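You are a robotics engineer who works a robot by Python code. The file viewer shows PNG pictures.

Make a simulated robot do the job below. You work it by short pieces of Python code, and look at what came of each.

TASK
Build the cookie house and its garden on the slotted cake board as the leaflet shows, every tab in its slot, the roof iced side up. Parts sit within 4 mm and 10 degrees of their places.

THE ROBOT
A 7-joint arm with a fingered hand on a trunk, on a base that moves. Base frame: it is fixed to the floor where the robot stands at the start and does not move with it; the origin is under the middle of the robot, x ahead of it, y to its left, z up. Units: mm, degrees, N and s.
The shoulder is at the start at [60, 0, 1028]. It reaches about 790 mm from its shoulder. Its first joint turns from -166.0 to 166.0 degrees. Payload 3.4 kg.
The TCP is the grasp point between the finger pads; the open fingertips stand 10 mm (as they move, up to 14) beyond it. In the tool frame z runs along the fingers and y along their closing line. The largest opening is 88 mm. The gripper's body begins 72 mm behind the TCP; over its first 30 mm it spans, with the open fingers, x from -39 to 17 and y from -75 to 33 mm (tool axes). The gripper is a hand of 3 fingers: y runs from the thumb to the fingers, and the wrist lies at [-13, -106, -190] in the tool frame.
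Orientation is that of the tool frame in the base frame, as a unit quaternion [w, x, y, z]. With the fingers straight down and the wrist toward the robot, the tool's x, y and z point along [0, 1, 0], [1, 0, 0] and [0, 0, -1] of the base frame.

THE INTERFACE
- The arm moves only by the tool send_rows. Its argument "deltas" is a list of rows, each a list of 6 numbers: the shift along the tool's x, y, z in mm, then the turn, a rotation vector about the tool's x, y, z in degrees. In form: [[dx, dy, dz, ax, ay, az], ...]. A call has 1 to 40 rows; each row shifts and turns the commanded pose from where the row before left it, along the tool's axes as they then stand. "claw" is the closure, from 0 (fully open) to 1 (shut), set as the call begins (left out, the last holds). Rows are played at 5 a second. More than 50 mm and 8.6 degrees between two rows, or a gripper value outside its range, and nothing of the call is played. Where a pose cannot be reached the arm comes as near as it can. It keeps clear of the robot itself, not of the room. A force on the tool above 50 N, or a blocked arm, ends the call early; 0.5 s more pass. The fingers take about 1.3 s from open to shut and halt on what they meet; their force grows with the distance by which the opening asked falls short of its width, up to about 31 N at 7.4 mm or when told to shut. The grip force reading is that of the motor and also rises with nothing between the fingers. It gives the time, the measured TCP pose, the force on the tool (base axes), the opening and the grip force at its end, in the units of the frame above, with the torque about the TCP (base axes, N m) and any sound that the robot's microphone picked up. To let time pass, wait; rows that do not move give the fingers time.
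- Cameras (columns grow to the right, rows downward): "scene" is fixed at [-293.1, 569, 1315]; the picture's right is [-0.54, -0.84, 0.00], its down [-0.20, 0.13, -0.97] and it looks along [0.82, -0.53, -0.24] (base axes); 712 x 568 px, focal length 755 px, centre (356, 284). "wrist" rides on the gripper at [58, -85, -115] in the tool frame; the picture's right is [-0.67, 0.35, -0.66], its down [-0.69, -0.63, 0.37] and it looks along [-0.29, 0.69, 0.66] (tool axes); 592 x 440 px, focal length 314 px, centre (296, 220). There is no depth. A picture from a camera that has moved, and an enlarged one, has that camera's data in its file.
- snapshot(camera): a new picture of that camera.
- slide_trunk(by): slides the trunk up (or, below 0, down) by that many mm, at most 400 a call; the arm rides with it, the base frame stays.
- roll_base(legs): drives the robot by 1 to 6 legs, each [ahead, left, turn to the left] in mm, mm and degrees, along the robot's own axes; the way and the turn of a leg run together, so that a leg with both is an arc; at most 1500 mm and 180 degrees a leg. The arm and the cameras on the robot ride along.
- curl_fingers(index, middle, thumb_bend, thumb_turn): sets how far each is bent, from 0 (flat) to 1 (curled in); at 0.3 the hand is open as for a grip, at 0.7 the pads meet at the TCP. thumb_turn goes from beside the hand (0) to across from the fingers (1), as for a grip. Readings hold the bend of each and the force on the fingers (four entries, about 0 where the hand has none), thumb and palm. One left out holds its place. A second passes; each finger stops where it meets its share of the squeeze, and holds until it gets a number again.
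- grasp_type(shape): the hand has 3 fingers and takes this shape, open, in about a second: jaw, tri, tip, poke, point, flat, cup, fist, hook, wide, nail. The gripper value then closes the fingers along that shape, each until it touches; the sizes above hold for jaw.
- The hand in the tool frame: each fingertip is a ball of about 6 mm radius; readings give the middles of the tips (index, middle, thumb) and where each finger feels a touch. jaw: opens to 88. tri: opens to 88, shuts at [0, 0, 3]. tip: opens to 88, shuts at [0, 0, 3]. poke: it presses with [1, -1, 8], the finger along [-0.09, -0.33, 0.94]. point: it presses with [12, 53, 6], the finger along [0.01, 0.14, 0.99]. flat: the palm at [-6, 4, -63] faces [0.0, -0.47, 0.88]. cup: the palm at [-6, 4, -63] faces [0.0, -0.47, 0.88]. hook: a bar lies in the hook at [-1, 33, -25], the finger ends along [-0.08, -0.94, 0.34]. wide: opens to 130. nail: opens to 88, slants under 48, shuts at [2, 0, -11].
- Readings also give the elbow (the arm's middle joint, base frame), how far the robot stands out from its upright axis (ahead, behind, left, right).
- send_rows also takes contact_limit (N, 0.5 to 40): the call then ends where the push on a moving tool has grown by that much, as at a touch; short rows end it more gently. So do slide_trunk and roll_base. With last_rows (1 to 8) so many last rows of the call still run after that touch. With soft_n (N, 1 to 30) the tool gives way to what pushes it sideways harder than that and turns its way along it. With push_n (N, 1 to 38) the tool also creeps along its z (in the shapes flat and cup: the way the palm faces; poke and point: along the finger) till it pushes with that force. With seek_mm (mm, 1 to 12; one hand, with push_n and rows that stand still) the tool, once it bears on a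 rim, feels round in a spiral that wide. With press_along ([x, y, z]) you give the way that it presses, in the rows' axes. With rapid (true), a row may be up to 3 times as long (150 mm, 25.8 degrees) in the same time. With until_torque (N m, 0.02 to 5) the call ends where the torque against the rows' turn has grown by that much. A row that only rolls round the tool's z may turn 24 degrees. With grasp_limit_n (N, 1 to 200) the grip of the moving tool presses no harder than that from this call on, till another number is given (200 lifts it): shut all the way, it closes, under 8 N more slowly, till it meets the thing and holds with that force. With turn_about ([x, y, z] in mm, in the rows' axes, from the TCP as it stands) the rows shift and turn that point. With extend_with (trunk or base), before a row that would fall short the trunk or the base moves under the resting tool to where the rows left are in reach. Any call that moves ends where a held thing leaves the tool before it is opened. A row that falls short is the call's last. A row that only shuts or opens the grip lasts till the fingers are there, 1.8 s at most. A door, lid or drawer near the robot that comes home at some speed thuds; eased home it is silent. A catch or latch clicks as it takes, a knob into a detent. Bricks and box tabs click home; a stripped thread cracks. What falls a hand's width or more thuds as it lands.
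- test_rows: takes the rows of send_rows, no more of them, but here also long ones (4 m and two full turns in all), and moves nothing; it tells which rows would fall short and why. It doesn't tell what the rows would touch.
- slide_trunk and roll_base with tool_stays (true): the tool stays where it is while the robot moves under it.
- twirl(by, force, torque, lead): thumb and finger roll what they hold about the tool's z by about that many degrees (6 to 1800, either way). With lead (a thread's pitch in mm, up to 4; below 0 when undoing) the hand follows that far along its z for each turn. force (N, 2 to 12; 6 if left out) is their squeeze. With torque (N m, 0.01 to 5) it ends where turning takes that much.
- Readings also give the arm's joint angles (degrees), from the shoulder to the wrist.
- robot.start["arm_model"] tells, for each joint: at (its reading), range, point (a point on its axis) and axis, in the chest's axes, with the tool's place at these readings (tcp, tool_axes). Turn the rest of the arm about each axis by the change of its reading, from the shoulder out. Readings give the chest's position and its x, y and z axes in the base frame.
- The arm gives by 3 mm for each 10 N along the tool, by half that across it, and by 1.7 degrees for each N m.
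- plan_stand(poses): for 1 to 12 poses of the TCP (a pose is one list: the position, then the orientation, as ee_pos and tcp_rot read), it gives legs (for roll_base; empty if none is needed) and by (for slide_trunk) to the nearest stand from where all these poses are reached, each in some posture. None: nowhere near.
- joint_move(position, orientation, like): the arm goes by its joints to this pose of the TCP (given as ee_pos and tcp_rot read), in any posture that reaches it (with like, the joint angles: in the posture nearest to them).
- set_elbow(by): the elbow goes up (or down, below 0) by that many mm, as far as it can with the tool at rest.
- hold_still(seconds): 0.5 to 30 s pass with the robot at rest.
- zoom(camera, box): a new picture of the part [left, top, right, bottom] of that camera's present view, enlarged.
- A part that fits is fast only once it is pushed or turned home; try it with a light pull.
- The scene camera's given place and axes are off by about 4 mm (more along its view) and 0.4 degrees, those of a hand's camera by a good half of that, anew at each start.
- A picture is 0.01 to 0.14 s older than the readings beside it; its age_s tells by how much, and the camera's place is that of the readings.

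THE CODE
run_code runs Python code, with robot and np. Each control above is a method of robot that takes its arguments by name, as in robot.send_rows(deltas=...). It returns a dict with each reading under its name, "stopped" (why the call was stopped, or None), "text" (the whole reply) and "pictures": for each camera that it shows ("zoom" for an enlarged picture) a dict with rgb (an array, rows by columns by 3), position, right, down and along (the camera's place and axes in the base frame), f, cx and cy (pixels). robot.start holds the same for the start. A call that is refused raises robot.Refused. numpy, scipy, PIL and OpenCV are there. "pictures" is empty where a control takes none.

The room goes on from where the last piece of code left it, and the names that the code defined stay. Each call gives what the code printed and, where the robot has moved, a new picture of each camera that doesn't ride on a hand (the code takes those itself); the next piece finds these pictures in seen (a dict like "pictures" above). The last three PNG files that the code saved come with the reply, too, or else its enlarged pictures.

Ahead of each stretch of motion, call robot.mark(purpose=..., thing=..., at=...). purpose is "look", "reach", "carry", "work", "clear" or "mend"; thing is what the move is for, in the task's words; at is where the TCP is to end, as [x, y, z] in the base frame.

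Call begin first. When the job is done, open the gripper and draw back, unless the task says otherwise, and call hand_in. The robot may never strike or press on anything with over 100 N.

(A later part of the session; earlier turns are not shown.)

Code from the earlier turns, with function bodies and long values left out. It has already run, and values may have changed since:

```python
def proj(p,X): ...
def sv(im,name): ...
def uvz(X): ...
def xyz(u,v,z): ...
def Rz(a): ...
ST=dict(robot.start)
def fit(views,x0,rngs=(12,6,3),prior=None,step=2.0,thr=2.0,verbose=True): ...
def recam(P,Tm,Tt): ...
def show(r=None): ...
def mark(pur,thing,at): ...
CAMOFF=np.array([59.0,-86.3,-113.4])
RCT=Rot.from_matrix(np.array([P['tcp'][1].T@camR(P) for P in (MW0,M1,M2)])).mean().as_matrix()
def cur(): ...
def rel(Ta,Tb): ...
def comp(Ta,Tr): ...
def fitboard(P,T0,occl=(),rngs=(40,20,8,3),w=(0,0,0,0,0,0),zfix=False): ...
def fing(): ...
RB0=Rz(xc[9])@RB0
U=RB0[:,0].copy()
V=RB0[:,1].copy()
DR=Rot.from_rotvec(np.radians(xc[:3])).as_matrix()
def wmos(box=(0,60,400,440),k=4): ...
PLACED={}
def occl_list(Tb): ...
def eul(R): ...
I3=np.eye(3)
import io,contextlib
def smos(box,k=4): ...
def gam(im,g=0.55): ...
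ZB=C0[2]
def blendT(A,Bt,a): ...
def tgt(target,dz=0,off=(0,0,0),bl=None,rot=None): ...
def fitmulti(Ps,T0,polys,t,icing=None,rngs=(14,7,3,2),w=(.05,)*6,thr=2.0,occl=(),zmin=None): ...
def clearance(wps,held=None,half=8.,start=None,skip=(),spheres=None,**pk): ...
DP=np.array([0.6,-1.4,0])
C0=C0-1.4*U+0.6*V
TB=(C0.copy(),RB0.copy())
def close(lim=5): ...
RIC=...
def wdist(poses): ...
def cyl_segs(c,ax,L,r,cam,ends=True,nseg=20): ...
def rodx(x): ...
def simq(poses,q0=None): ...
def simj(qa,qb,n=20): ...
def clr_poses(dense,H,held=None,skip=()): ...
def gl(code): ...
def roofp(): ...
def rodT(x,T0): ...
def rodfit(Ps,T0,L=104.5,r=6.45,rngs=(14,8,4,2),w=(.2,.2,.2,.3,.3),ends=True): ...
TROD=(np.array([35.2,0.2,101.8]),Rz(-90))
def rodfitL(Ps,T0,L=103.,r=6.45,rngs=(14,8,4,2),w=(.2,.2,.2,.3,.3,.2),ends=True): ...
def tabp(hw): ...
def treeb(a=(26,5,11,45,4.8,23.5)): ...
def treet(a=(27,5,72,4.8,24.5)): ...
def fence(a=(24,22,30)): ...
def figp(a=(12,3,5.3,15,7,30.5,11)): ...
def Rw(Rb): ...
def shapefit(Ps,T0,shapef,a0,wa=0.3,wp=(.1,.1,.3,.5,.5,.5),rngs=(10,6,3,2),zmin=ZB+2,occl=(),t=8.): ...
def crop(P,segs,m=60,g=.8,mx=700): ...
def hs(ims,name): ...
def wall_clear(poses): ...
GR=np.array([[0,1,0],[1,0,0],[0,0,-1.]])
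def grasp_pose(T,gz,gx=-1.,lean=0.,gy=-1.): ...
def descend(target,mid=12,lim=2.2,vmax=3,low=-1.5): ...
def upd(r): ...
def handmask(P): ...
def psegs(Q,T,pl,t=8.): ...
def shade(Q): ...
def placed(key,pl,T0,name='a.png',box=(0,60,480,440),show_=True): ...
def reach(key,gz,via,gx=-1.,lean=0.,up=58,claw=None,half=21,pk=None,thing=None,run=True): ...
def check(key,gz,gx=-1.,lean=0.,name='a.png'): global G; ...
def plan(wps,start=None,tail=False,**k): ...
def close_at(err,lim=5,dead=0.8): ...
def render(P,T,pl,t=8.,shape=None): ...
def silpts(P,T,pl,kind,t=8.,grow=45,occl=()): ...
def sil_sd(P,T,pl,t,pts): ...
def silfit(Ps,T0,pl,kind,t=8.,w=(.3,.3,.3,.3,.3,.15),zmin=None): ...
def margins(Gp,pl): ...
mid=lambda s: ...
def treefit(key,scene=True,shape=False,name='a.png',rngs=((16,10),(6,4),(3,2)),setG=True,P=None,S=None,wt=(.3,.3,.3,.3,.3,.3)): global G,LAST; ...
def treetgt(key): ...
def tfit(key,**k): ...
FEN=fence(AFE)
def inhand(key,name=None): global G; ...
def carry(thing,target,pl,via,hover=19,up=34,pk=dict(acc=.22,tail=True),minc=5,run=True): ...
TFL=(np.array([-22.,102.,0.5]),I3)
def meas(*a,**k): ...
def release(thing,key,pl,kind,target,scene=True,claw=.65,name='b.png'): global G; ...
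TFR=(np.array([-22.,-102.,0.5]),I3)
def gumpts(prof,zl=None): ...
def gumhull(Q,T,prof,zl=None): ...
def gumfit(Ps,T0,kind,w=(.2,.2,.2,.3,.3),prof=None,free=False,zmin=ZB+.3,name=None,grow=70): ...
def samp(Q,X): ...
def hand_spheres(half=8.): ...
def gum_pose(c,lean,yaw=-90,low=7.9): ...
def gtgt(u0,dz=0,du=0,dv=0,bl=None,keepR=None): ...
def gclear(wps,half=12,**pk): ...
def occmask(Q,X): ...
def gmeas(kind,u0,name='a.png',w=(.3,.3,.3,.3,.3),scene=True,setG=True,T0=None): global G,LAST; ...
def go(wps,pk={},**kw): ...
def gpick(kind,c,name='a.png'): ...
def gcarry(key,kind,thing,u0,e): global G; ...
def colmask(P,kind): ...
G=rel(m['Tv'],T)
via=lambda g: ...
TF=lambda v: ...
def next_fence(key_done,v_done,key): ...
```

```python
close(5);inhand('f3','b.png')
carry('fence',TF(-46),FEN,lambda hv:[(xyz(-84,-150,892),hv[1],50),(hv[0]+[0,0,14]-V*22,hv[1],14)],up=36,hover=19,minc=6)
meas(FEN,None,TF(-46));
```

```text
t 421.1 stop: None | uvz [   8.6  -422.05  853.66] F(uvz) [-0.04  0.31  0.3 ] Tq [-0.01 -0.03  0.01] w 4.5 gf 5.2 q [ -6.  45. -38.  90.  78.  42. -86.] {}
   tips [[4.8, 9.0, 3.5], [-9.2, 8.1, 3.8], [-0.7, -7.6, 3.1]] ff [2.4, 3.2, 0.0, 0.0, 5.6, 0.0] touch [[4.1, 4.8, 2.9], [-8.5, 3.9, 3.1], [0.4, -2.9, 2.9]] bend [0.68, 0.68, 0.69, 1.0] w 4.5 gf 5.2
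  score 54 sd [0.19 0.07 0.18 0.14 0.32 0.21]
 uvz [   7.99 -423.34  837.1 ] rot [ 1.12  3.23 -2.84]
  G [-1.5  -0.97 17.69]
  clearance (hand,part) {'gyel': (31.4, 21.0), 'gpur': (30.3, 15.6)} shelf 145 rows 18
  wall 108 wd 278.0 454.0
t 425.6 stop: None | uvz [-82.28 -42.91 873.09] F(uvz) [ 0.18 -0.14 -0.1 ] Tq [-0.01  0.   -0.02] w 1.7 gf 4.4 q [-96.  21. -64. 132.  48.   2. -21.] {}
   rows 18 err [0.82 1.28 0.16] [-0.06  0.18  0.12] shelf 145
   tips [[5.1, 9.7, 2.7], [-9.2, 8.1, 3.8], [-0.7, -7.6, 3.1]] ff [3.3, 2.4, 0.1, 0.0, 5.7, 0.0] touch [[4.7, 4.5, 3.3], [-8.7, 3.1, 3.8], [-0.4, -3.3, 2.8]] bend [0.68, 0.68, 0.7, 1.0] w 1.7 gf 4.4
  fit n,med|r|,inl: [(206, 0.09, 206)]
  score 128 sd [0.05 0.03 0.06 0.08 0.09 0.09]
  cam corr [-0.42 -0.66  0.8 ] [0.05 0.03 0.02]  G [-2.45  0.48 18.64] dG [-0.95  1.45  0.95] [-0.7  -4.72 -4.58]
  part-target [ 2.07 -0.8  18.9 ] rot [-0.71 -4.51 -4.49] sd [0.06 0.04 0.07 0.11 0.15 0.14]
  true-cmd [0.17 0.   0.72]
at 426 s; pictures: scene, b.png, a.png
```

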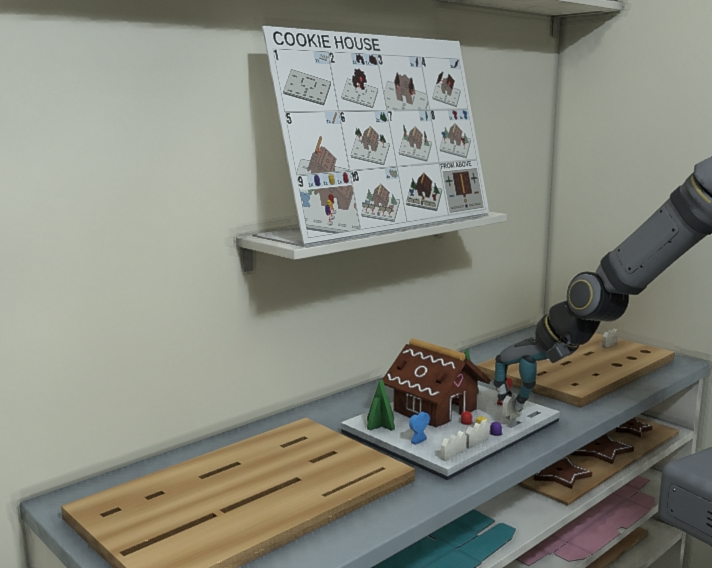

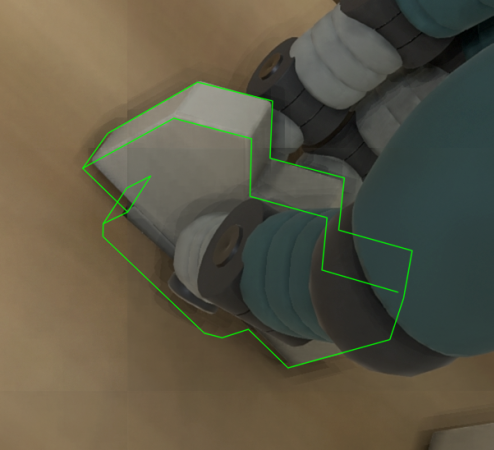

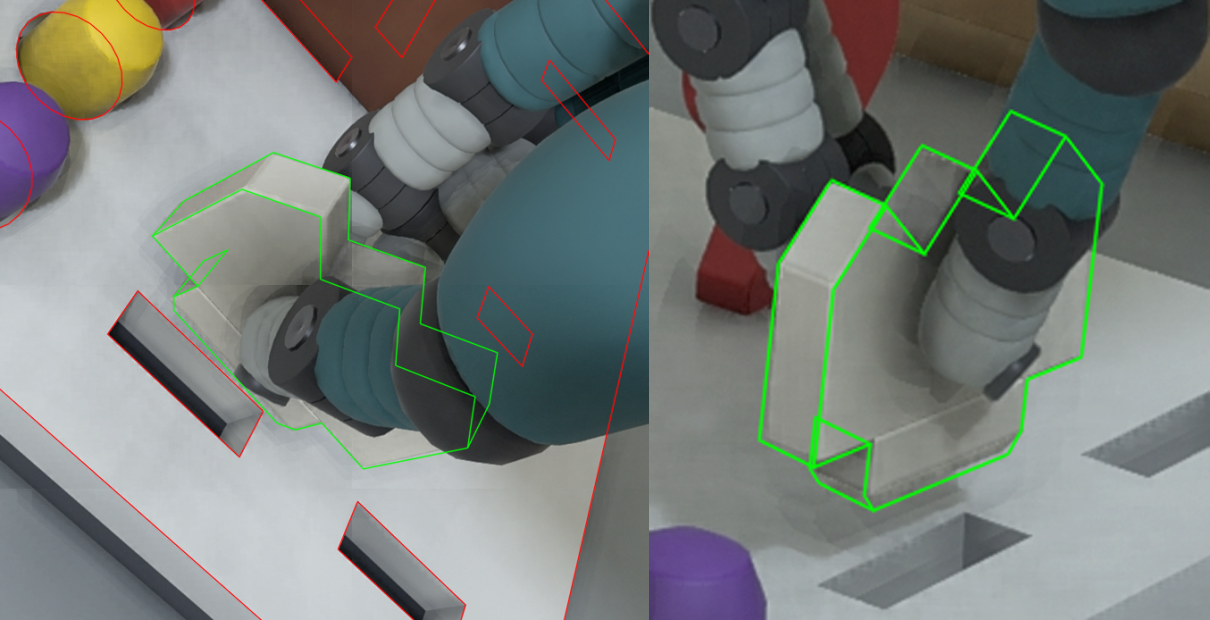

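```python
t_=TF(-46);print(simq(plan([tgt(t_,13,bl=2),tgt(t_,-2)],vmax=3,wmax=1.6)).round(0))
r=go([tgt(t_,13,bl=2),tgt(t_,-2)],pk=dict(vmax=3,wmax=1.6),contact_limit=2.2,quiet=True);show();fing()
m=meas(FEN,None,t_);
```

```text
[[-95.  21. -63. 132.  47.   3. -22.   0.]
 [-93.  20. -61. 131.  47.   3. -23.   0.]
 [-90.  19. -59. 131.  47.   5. -24.   0.]
 [-87.  19. -57. 130.  47.   6. -26.   0.]
 [-84.  19. -54. 129.  47.   7. -28.   0.]
 [-82.  19. -52. 129.  47.   6. -29.   0.]
 [-80.  19. -50. 129.  48.   6. -29.   0.]
 [-78.  19. -48. 129.  49.   5. -30.   0.]
 [-76.  18. -45. 129.  49.   4. -31.   0.]
 [-74.  18. -43. 129.  50.   4. -32.   0.]
 [-73.  18. -43. 129.  50.   3. -32.   0.]]
t 428.7 stop: stopped in row 11: the force on the tool changed by as much as was asked; the commanded pose now lies on the row's line, as far along as the tool got | uvz [-83.11 -43.15 853.63] F(uvz) [ 1.14  0.08 -0.1 ] Tq [-0.02 -0.04 -0.01] w 2.5 gf 5.0 q [-74.  18. -43. 130.  49.   3. -30.] {}
   tips [[3.3, 8.2, 2.7], [-9.2, 8.1, 3.8], [-0.5, -7.3, 2.8]] ff [3.3, 2.8, 0.1, 0.0, 6.0, 0.0] touch [[4.6, 5.1, 3.1], [-9.3, 3.1, 3.5], [-1.3, -3.8, 2.4]] bend [0.68, 0.68, 0.69, 1.0] w 2.5 gf 5.0
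  fit n,med|r|,inl: [(235, 0.08, 215)]
  score 116 sd [0.1  0.04 0.08 0.15 0.31 0.1 ]
  cam corr [ 0.55 -0.71  0.36] [ 0.01  0.05 -0.04]  G [-2.63 -0.12 18.57] dG [-0.18 -0.6  -0.07] [-0.29  1.98  1.37]
  part-target [ 0.59 -0.87 -0.69] rot [-0.27  1.77  1.05] sd [0.1  0.04 0.08 0.15 0.31 0.11]
at 429 s; pictures: scene, a.png
```

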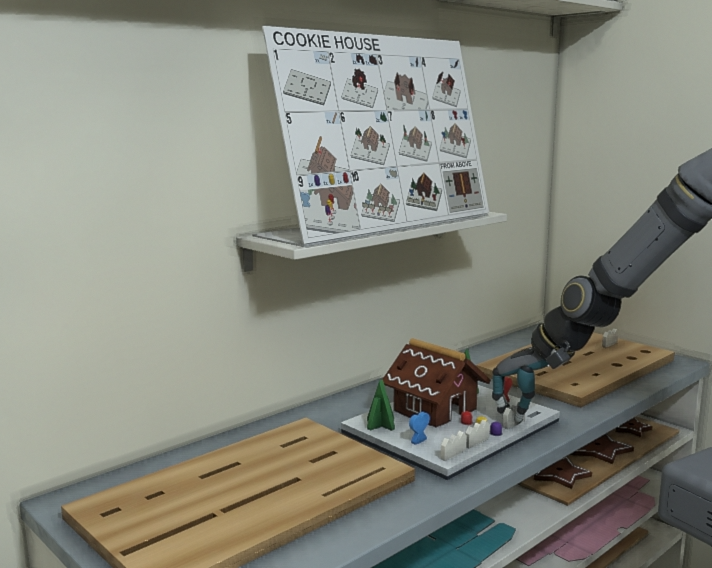

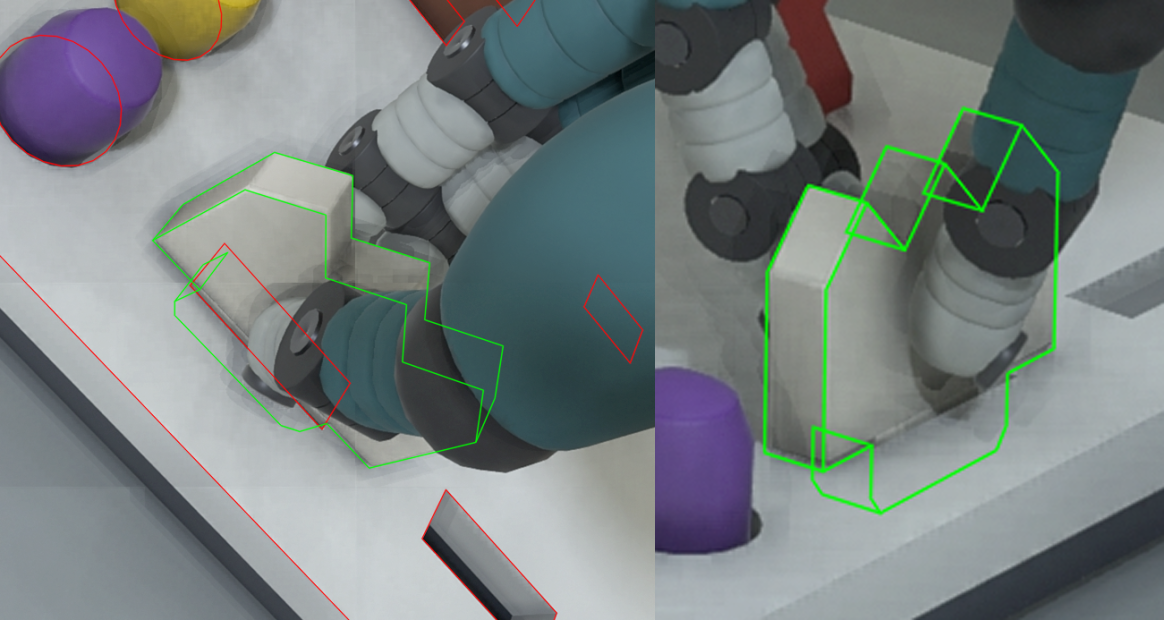

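```python
ok=release('fence','F-46',FEN,None,TF(-46),claw=.68);assert ok
p,R=cur();pk=dict(acc=.22,tail=True)
via=lambda g:[(p+[0,0,36]-U*2,R,15),(xyz(-88,-150,898),blendT((p,R),g,.4)[1],50)]
wps=reach('f4',19,via,gx=-2,up=42,lean=-7,pk=pk,run=False);print(simq(plan(wps,**pk))[::3].round(0))
reach('f4',19,via,gx=-2,up=42,lean=-7,pk=pk,thing='fence');print(margins(G,FEN),ST['elbow'],uvz(np.array(ST['elbow'])))
```

```text
t 430.1 stop: None | uvz [-82.56 -43.65 853.77] F(uvz) [ 0.8  -0.57  0.2 ] Tq [-0.03  0.02  0.01] w 28.5 gf 0.0 q [-73.  18. -43. 130.  49.   3. -30.] {}
   tips [[5.2, 20.0, 3.3], [-8.6, 19.3, 2.9], [0.3, -21.1, 2.6]] ff [0.0, 0.0, 0.0, 0.1, 0.0, 0.0] touch None bend [0.57, 0.57, 0.58, 1.0] w 28.5 gf 0.0
  fit n,med|r|,inl: [(199, 0.09, 189)]
  score 121 sd [0.13 0.04 0.05 0.11 0.26 0.11]
  cam corr [ 0.13 -0.35  0.36] [-0.07  0.09 -0.09]  G [-2.52 -0.45 18.33] dG [-0.23 -0.13  0.79] [0.46 0.66 2.09]
  part-target [-0.05 -0.23 -0.87] rot [0.4  0.61 1.91] sd [0.14 0.04 0.05 0.11 0.26 0.12]
  clearance (hand,part) {'ra': (18.0, 99.0), 'gyel': (21.1, 99.0), 'gpur': (23.4, 99.0), 'F-46': (9.4, 99.0), 'f4': (8.7, 99.0)} shelf 146 rows 22
  wall 52 wd 291.0 487.0
[[-77.  18. -47. 129.  48.   4. -29.   0.]
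 [-96.  17. -69. 130.  39.  11. -22.   0.]
 [-92.   9. -76. 134.  33.   9. -29.   0.]
 [-49.  14. -55. 126.  64.  19. -74.   0.]
 [-25.  30. -50. 109.  74.  35. -87.   0.]
 [ -7.  45. -48.  86.  76.  46. -86.   0.]
 [ -1.  53. -45.  78.  79.  47. -86.   0.]
 [ -0.  54. -44.  78.  81.  46. -89.   0.]]
  clearance (hand,part) {'ra': (18.0, 99.0), 'gyel': (21.1, 99.0), 'gpur': (23.4, 99.0), 'F-46': (9.4, 99.0), 'f4': (8.7, 99.0)} shelf 146 rows 22
  wall 52 wd 291.0 487.0
t 434.9 stop: None | uvz [   8.   -503.66  854.14] F(uvz) [ 0.2  -0.55  0.4 ] Tq [-0.02  0.    0.  ] w 28.5 gf 0.0 q [  2.  53. -40.  78.  78.  44. -88.] {}
   rows 22 err [ 0.29 -1.33 -0.77] [ 0.17  0.   -0.05] shelf 146
  score 63 sd [0.24 0.09 0.18 0.14 0.23 0.16]
 uvz [   7.1  -504.67  836.34] rot [-0.16  0.   -0.93]
  G [ 1.4  -1.   18.19] to go [0.01 1.27 0.52] [-0.34 -0.08 -0.26]
([[5.6, 14.3], [-8.6, 15.8], [0.6, 15.5]], array([8.2, 6.4, 9.9])) [343.5, -439.8, 1166.8] [-261.28 -251.82 1166.8 ]
at 435 s; pictures: scene, b.png, a.png
```

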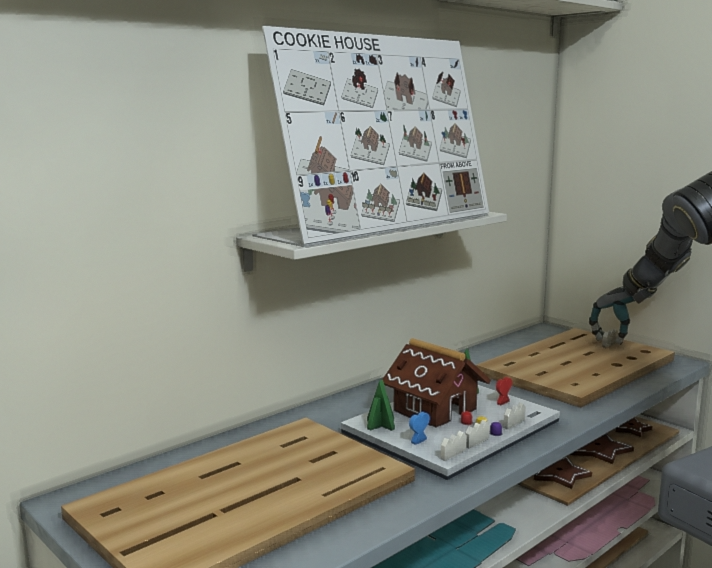

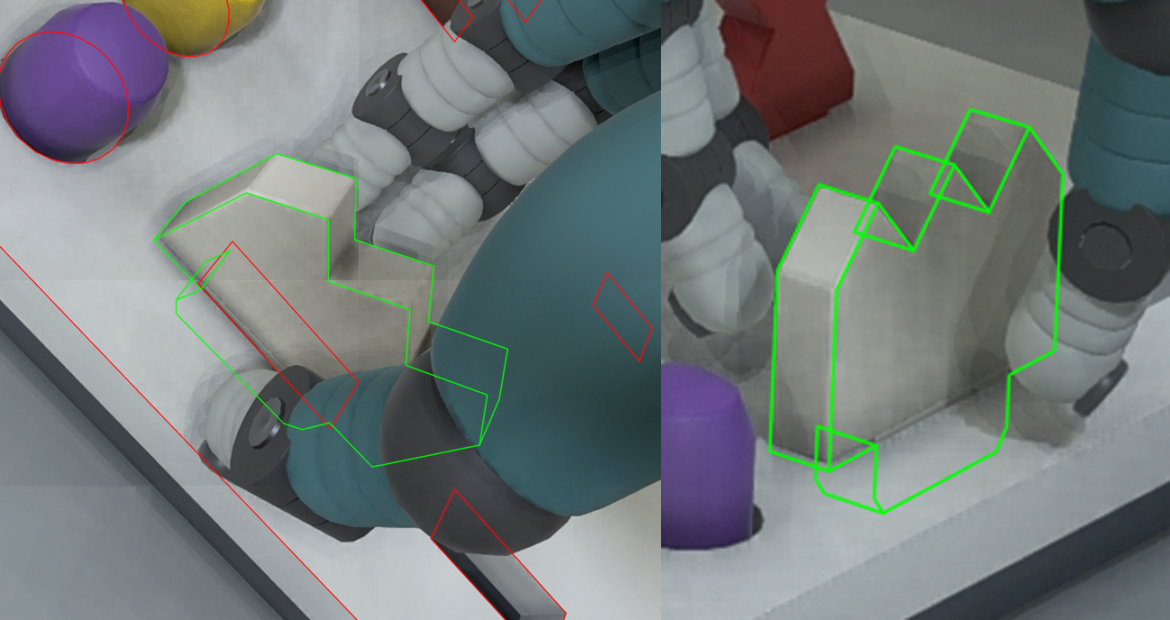

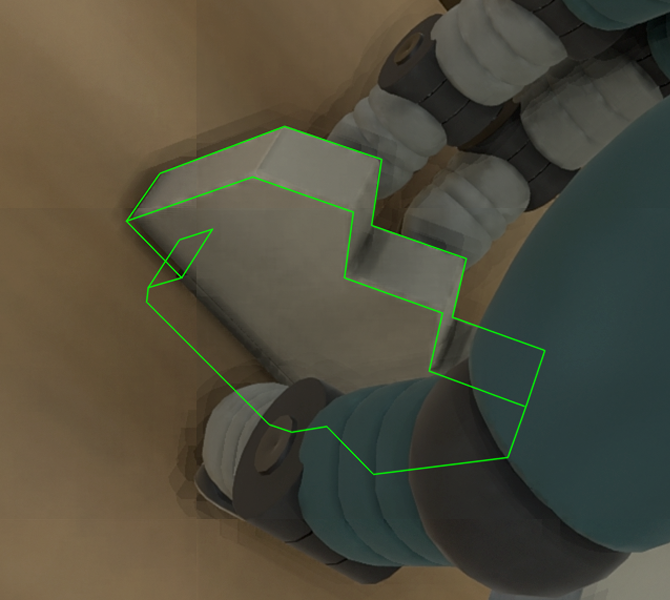

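```python
close(5);inhand('f4','b.png')
carry('fence',TF(-102.5),FEN,lambda hv:[(hv[0]+[0,0,18]-V*50-U*3,hv[1],36)],up=36,hover=20,minc=6)
meas(FEN,None,TF(-99));
```

```text
t 436.5 stop: None | uvz [   7.9  -503.    854.15] F(uvz) [-0.51 -0.51  0.5 ] Tq [-0.02 -0.03  0.  ] w 3.7 gf 4.7 q [  2.  53. -40.  78.  78.  44. -88.] {}
   tips [[4.7, 7.5, 4.3], [-10.1, 6.4, 3.4], [-0.1, -9.5, 1.5]] ff [3.2, 1.9, 0.0, 0.2, 4.9, 0.0] touch [[5.0, 3.0, 4.0], [-9.1, 2.2, 2.9], [-0.7, -5.0, 1.8]] bend [0.68, 0.69, 0.67, 1.0] w 3.7 gf 4.7
  score 56 sd [0.29 0.1  0.22 0.17 0.36 0.18]
 uvz [   6.83 -504.98  836.04] rot [-0.46  0.39 -2.62]
  G [ 0.91 -1.62 18.56]
  clearance (hand,part) {'F-46': (23.5, 8.5)} shelf 149 rows 18
  wall 51 wd 288.0 488.0
t 440.5 stop: None | uvz [ -83.54 -100.69  873.91] F(uvz) [ 0.75  0.16 -0.2 ] Tq [ 0.04  0.01 -0.03] w 4.5 gf 5.2 q [-95.  22. -71. 133.  45.   6. -27.] {}
   rows 18 err [-2.    0.6  -0.89] [-0.06  0.09 -0.13] shelf 149
   tips [[4.9, 6.5, 2.6], [-9.1, 6.1, 2.2], [1.6, -10.0, 1.7]] ff [3.3, 1.8, 0.0, 0.0, 5.2, 0.1] touch [[5.9, 1.6, 3.0], [-8.6, 1.7, 3.8], [1.0, -5.9, 1.5]] bend [0.7, 0.7, 0.66, 1.0] w 4.5 gf 5.2
  fit n,med|r|,inl: [(128, 0.1, 126)]
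  score 121 sd [0.07 0.04 0.08 0.09 0.11 0.1 ]
  cam corr [-0.24 -0.74  0.25] [0.11 0.13 0.03]  G [ 1.51 -1.63 17.51] dG [ 0.61 -0.01 -1.06] [ 0.46 -2.69 -2.23]
  part-target [-1.85 -2.69 20.65] rot [ 0.48 -2.51 -2.34] sd [0.07 0.04 0.07 0.1  0.13 0.09]
  true-cmd [-0.91  0.24  0.26]
at 441 s; pictures: scene, b.png, a.png
```

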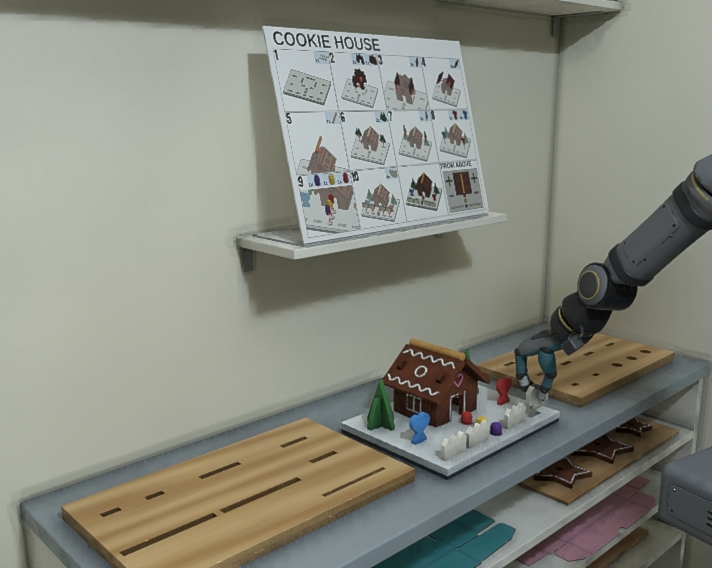

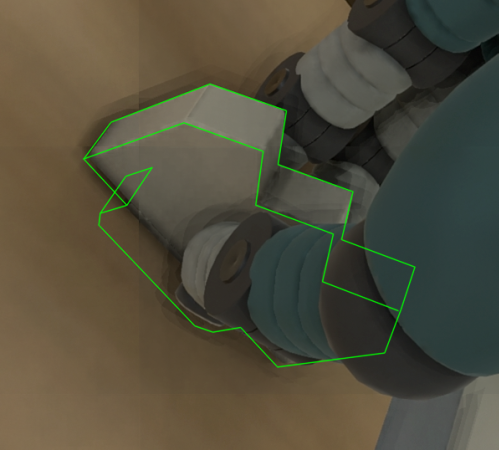

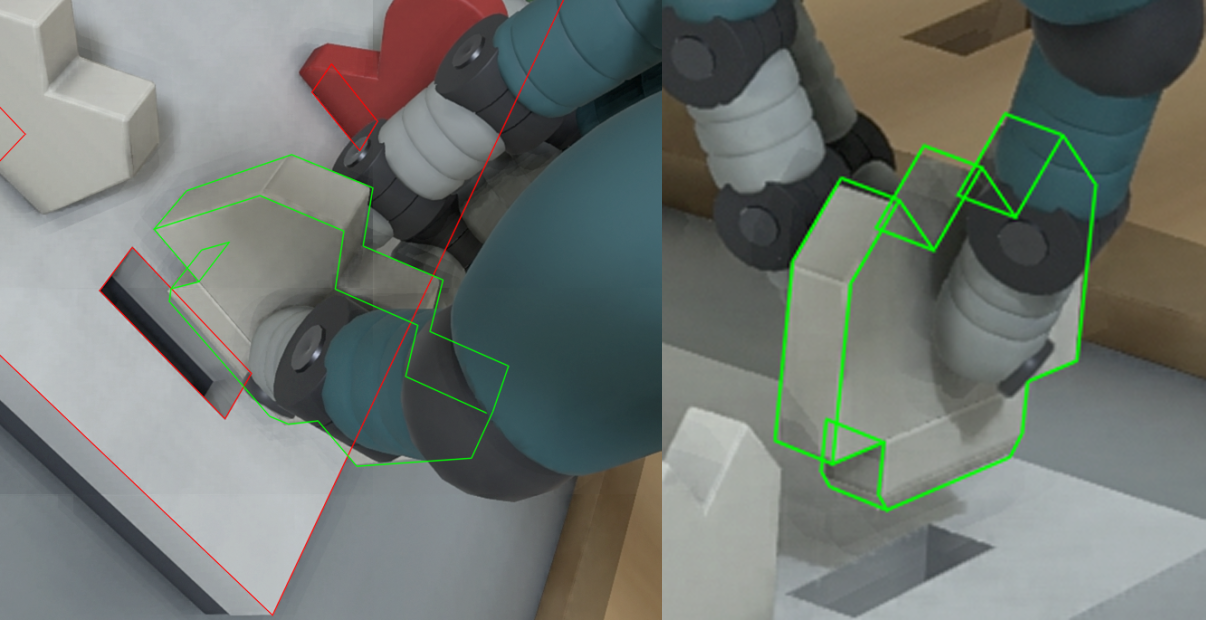

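```python
t_=TF(-99)
r=go([tgt(t_,13,bl=2),tgt(t_,-2)],pk=dict(vmax=3,wmax=1.6),contact_limit=2.2,quiet=True);show();fing()
m=meas(FEN,None,t_);
```

```text
t 443.4 stop: stopped in row 10: the force on the tool changed by as much as was asked; the commanded pose now lies on the row's line, as far along as the tool got | uvz [-80.56 -96.85 852.42] F(uvz) [-0.04  0.31  2.  ] Tq [-0.01  0.    0.01] w 4.6 gf 5.2 q [-82.  23. -58. 131.  52.   6. -36.] {}
   tips [[4.9, 6.5, 2.6], [-9.1, 6.1, 2.2], [1.6, -10.0, 1.7]] ff [3.4, 1.7, 0.0, 0.0, 5.7, 0.1] touch [[5.0, 1.6, 3.2], [-9.0, 1.5, 3.2], [-0.1, -6.1, 2.5]] bend [0.7, 0.7, 0.66, 1.0] w 4.6 gf 5.2
  fit n,med|r|,inl: [(107, 0.15, 106)]
  score 85 sd [0.11 0.06 0.1  0.15 0.29 0.1 ]
  cam corr [-0.92  1.05  2.76] [-0.1   0.26 -0.05]  G [ 1.24 -1.84 18.43] dG [-0.27 -0.22  0.92] [0.14 2.43 1.12]
  part-target [-0.16  1.33 -0.3 ] rot [0.01 2.5  1.03] sd [0.12 0.06 0.09 0.15 0.31 0.11]
at 443 s; pictures: scene, a.png
```

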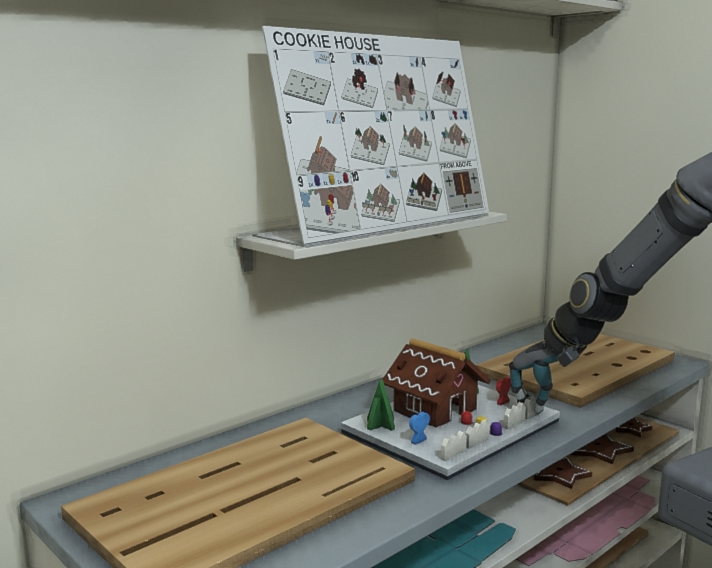

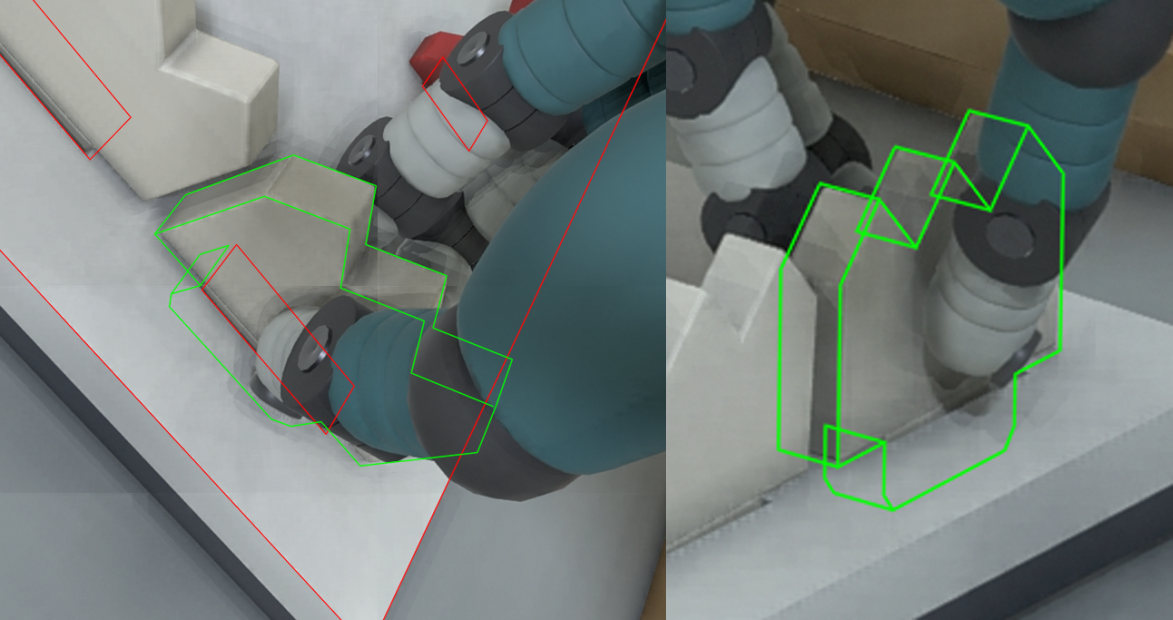

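```python
print(release('fence','F-99',FEN,None,TF(-99),claw=.68,name='a.png'))
p,R=cur()
def camat(T):
    Rc=T[1]@DR@RCT;return dict(position=T[0]+T[1]@(CAMOFF+DP),right=Rc[:,0],down=Rc[:,1],along=Rc[:,2],f=314.4,cx=296,cy=220)
pts=np.array([xyz(*a) for a in((-105,-138,ZB),(-105,138,ZB),(105,138,ZB),(105,-138,ZB),(35,0,ZB+108),(55,-102,ZB+72))])
for pos,yw in(((-70,-200,985),30),((-70,-200,985),40),((-60,-230,990),40),((-90,-170,1000),25)):
    T=(xyz(*pos),RB0@Rz(yw)@GR);print(pos,yw,proj(camat(T),pts).round().tolist(),wdist([T]))
```

```text
t 444.9 stop: None | uvz [-80.58 -96.7  853.47] F(uvz) [ 1.  -0.1  0.2] Tq [ 0.02  0.03 -0.04] w 26.6 gf 0.2 q [-82.  23. -58. 131.  52.   6. -36.] {}
   tips [[5.0, 20.2, 2.9], [-8.6, 20.0, 3.0], [0.0, -21.1, 3.2]] ff [0.0, 0.0, 0.0, 0.1, 0.0, 0.1] touch None bend [0.58, 0.58, 0.58, 1.0] w 26.6 gf 0.2
  fit n,med|r|,inl: [(93, 0.09, 90)]
  score 114 sd [0.1  0.05 0.05 0.12 0.2  0.11]
  cam corr [-0.89  0.99  2.7 ] [-0.07  0.26 -0.03]  G [ 1.37 -1.77 18.37] dG [1.44 0.11 0.93] [0.1  0.17 0.98]
  part-target [ 0.04  1.18 -0.55] rot [0.05 0.29 0.94] sd [0.2  0.12 0.12 0.29 0.36 0.2 ]
True
(-70, -200, 985) 30 [[92.0, 265.0], [-23.0, -44.0], [198.0, 24.0], [282.0, 213.0], [244.0, 39.0], [280.0, 161.0]] [358.15]
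(-70, -200, 985) 40 [[106.0, 255.0], [62.0, -18.0], [241.0, 55.0], [297.0, 234.0], [279.0, 66.0], [299.0, 180.0]] [372.62]
(-60, -230, 990) 40 [[84.0, 221.0], [45.0, -42.0], [228.0, 38.0], [282.0, 214.0], [259.0, 41.0], [280.0, 155.0]] [392.28]
(-90, -170, 1000) 25 [[125.0, 300.0], [-22.0, 2.0], [192.0, 40.0], [288.0, 224.0], [247.0, 71.0], [286.0, 182.0]] [335.47]
at 445 s; pictures: scene, a.png
```

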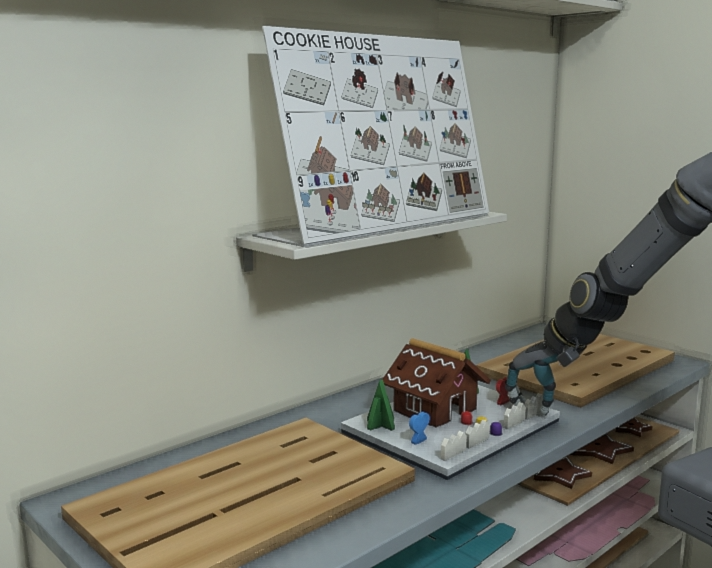

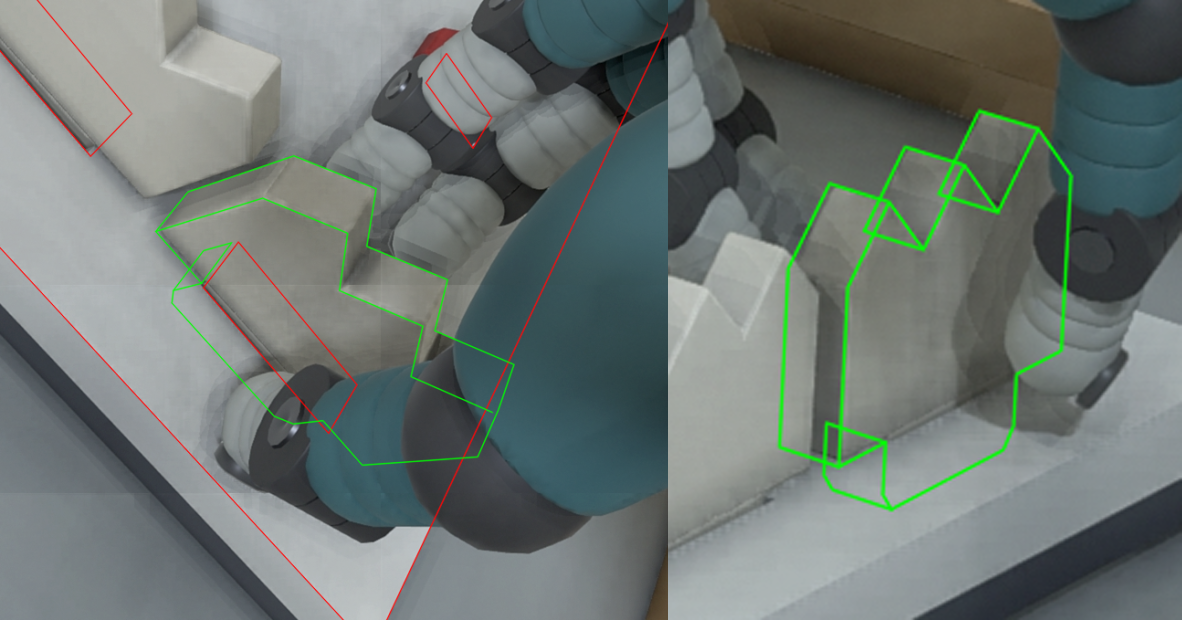

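```python
Tend=(xyz(-75,-210,975),RB0@Rz(33)@GR);p,R=cur()
mark('clear','fence',Tend[0])
w1=[(p+[0,0,38],R,15),(p+[0,0,68]-V*18-U*4,R)];assert clearance(w1,half=21)>3
go(w1,pk=dict(acc=.3),quiet=True)
w2=[Tend];assert clearance(w2,half=50)>10;print(wall_clear(plan(w2)))
go(w2,claw=0.,pk=dict(acc=.25));fing()
PF=wmos((20,0,340,300),4);sv(gam(PF['rgb'].astype(float),.8),'a.png')
SF=smos([335,325,570,485],6);sv(SF['rgb'],'b.png')
```

```text
clearance (hand,part) {'ra': (23.2, 99.0), 'red': (16.4, 99.0), 'F-46': (20.5, 99.0), 'F-99': (7.4, 99.0)} shelf 156 rows 5
  clearance (hand,part) {} shelf 124 rows 8
234.83988296163727
t 448.5 stop: None | uvz [ -73.29 -210.64  974.61] F(uvz) [-0.1   0.02 -1.6 ] Tq [-0.01 -0.01  0.  ] w 87.8 gf 0.1 q [-116.   -4. -121.  118.   38.   42.  -75.] {}
   rows 8 err [ 1.71 -0.64 -0.39] [-0.22 -0.12  0.12] shelf 124
   tips [[5.8, 49.1, 2.4], [-8.8, 50.5, 3.7], [-0.7, -49.7, 1.2]] ff [0.1, 0.0, 0.0, 0.0, 0.0, 0.0] touch None bend [0.3, 0.3, 0.3, 0.97] w 87.8 gf 0.1
at 448 s; pictures: scene, a.png, b.png
```

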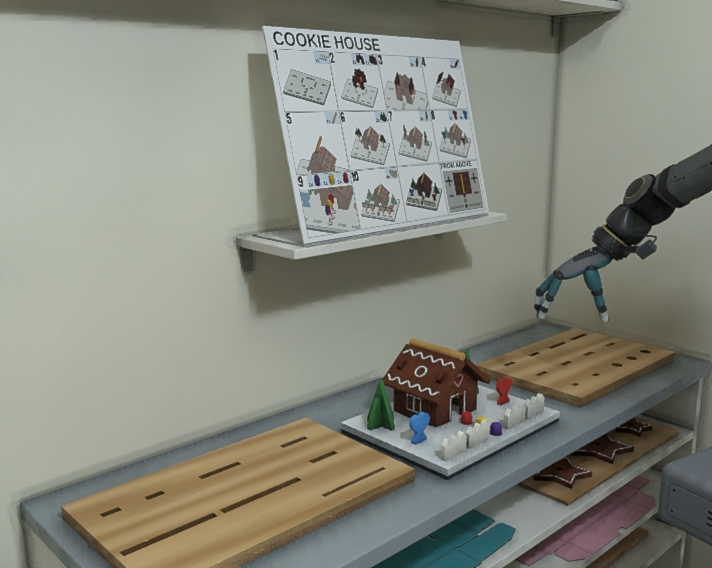

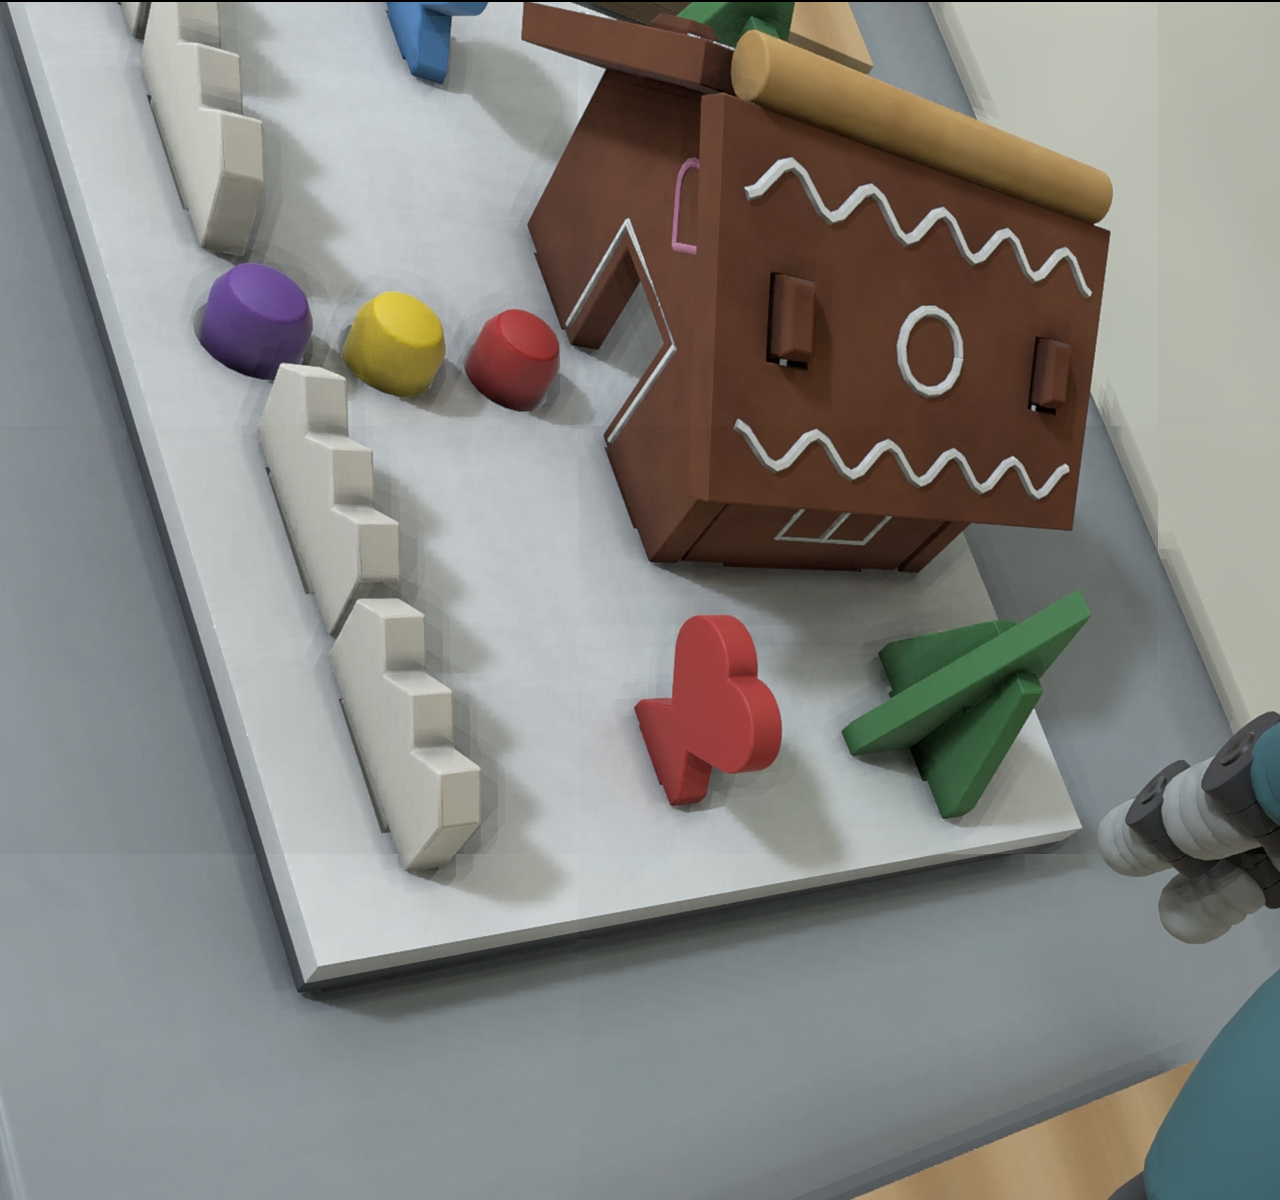

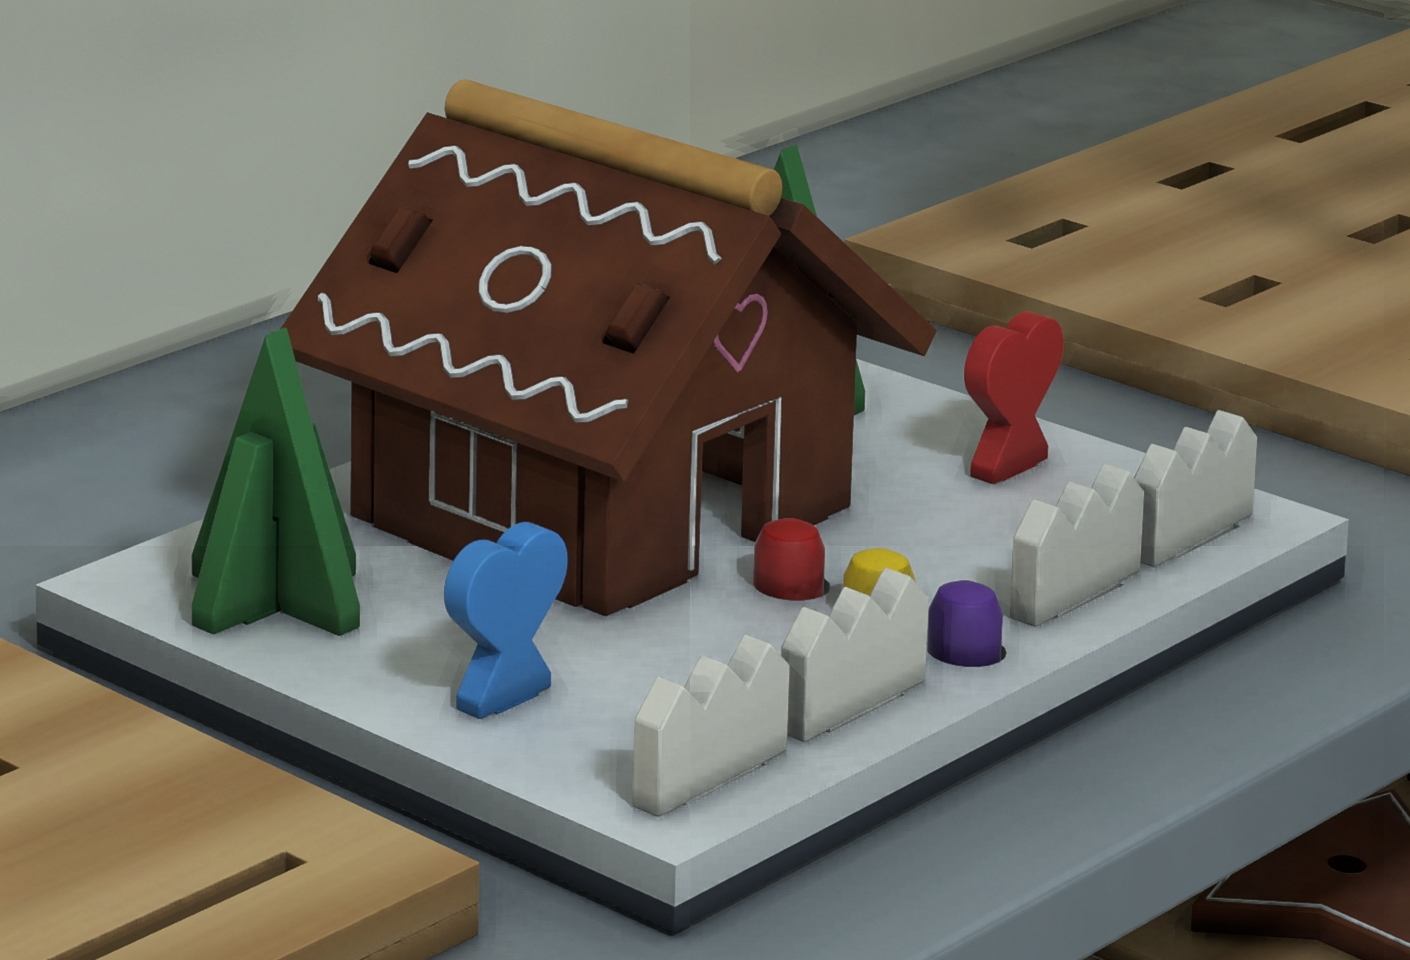

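```python
Tb=fitboard(PF,TB,occl=occl_list(TB),rngs=(14,6,3),w=(.1,.1,.1,1,1,1));print('board',RB0.T@(Tb[0]-C0),eul(RB0.T@Tb[1]));PFb=recam(PF,Tb,TB);SF['mask']=np.zeros(SF['rgb'].shape[:2],bool)
NOM={k:PLACED[k][0] for k in('g1','g2','wl','wr','ra','rb')}
NOM.update(tl=(np.array([55,102,.3]),I3),tr=(np.array([55,-102,.3]),I3),ttl=(np.array([55,102,0.]),Rz(90)),ttr=(np.array([55,-102,0.]),Rz(90)),blue=TFL,red=TFR)
NOM.update({f'F{v}':TF(v) for v in(99,46,-46,-99)})
for k,Tn in NOM.items():
    T0,pl,t=PLACED[k];oc=[(comp(TB,a),b,c) for kk,(a,b,c) in PLACED.items() if kk!=k]
    with contextlib.redirect_stdout(io.StringIO()):
        T=fitmulti([PFb,SF],comp(TB,T0),pl,t,RIC if k in('ra','rb') and False else None,rngs=(6,4,3,2),w=(.7,.7,.7,.7,.7,.7),occl=oc,zmin=ZB+1.5)
    Tr=rel(TB,T);print('%-5s'%k,'nominal',np.round(Tn[0],1),'off',(Tr[0]-Tn[0]).round(1),'deg',eul(Tr[1]@Tn[1].T).round(1),'edge pts',[len(o[0]) for o in fit.obs])
T=rodfit([PFb,SF],comp(TB,TROD),L=104.2,rngs=(8,4,2));Tr=rel(TB,T);print('rod',(Tr[0]-TROD[0]).round(1),np.degrees(Tr[1][1:,1]).round(1))
for kind,u0 in(('red',-29),('yellow2',-56),('purple',-83)): gumfit([PFb,SF],(xyz(u0,0,ZB),RB0),kind,w=(.5,.5,.5,1,1),grow=30)
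z=robot.zoom(camera='scene',box=[400,158,490,222])['pictures']['zoom'];sv(z['rgb'],'a.png')
```

```text
fit n,med|r|,inl: [(291, 0.05, 262)]
board [-2.05 -0.44  1.28] [-0.5  -0.55 -0.19]
g1    nominal [-4.8  0.1  0. ] off [-1.   0.1 -0.1] deg [0.2 0.2 0.4] edge pts [67, 188]
g2    nominal [75.2  0.2  0. ] off [-0.1 -3.2 -0. ] deg [-1.2 -0.5 -2.6] edge pts [45, 65]
wl    nominal [34.9 46.4  0. ] off [-0.2 -0.2  0. ] deg [-0.1  0.2  0. ] edge pts [0, 53]
wr    nominal [ 35. -46.   0.] off [ 0.5 -0.8 -0. ] deg [ 0.6  0.3 -0.4] edge pts [43, 0]
ra    nominal [ 34.8 -32.5  71.6] off [-1.3 -1.7  0.6] deg [ 0.1 -0.8 -1.3] edge pts [119, 141]
rb    nominal [35.1 32.8 71.8] off [-0.4  0.2 -0.5] deg [-0.7  0.1 -0.3] edge pts [41, 420]
tl    nominal [ 55.  102.    0.3] off [ 1.  -0.9  0.2] deg [-0.4 -0.4  0.7] edge pts [0, 132]
tr    nominal [  55.  -102.     0.3] off [ 0.7 -0.9 -0.6] deg [0.4 1.6 3. ] edge pts [122, 0]
ttl   nominal [ 55. 102.   0.] off [-0.2  0.2  0.6] deg [0.2 0.3 0.6] edge pts [3, 197]
ttr   nominal [  55. -102.    0.] off [ 0.5 -1.  -0.1] deg [-0.5  1.9  2. ] edge pts [118, 18]
blue  nominal [-22.  102.    0.5] off [ 0.4 -0.5 -0.8] deg [-0.3 -0.3 -0.3] edge pts [13, 117]
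red   nominal [ -22.  -102.     0.5] off [-0.6 -0.3 -0.5] deg [0.3 0.  1.6] edge pts [19, 127]
F99   nominal [-83.   99.    0.3] off [-0.5  0.7 -0.7] deg [-0.3 -0.8  1.2] edge pts [1, 114]
F46   nominal [-83.   46.    0.3] off [ 0.5 -0.6 -0.9] deg [-0.3 -1.3  0. ] edge pts [17, 103]
F-46  nominal [-83.  -46.    0.3] off [ 0.   0.2 -0.6] deg [-0.2 -0.8  2. ] edge pts [25, 108]
F-99  nominal [-83.  -99.    0.3] off [ 0.5  1.  -0.7] deg [-0.2 -1.2  1.3] edge pts [22, 108]
  fit n,med|r|,inl: [(64, 0.49, 57), (137, 0.07, 135)]
rod [-0.5 -0.2 -0.2] [-0.8 -0.3]
  gum [(70, 3.12), (84, 0.6)] uvz [-27.59  -0.29 835.96] axis deg [ 0.43 -0.29] sd [0.14 0.17 0.13 0.9  0.89]
  gum [(94, 0.16), (35, 2.87)] uvz [-53.15  -0.78 836.17] axis deg [ 0.6  -0.49] sd [0.13 0.17 0.14 0.9  0.76]
  gum [(99, 0.47), (44, 0.19)] uvz [-80.67  -2.41 838.83] axis deg [-0.01  0.25] sd [0.08 0.12 0.17 0.88 0.66]
at 448 s; pictures: a.png
```

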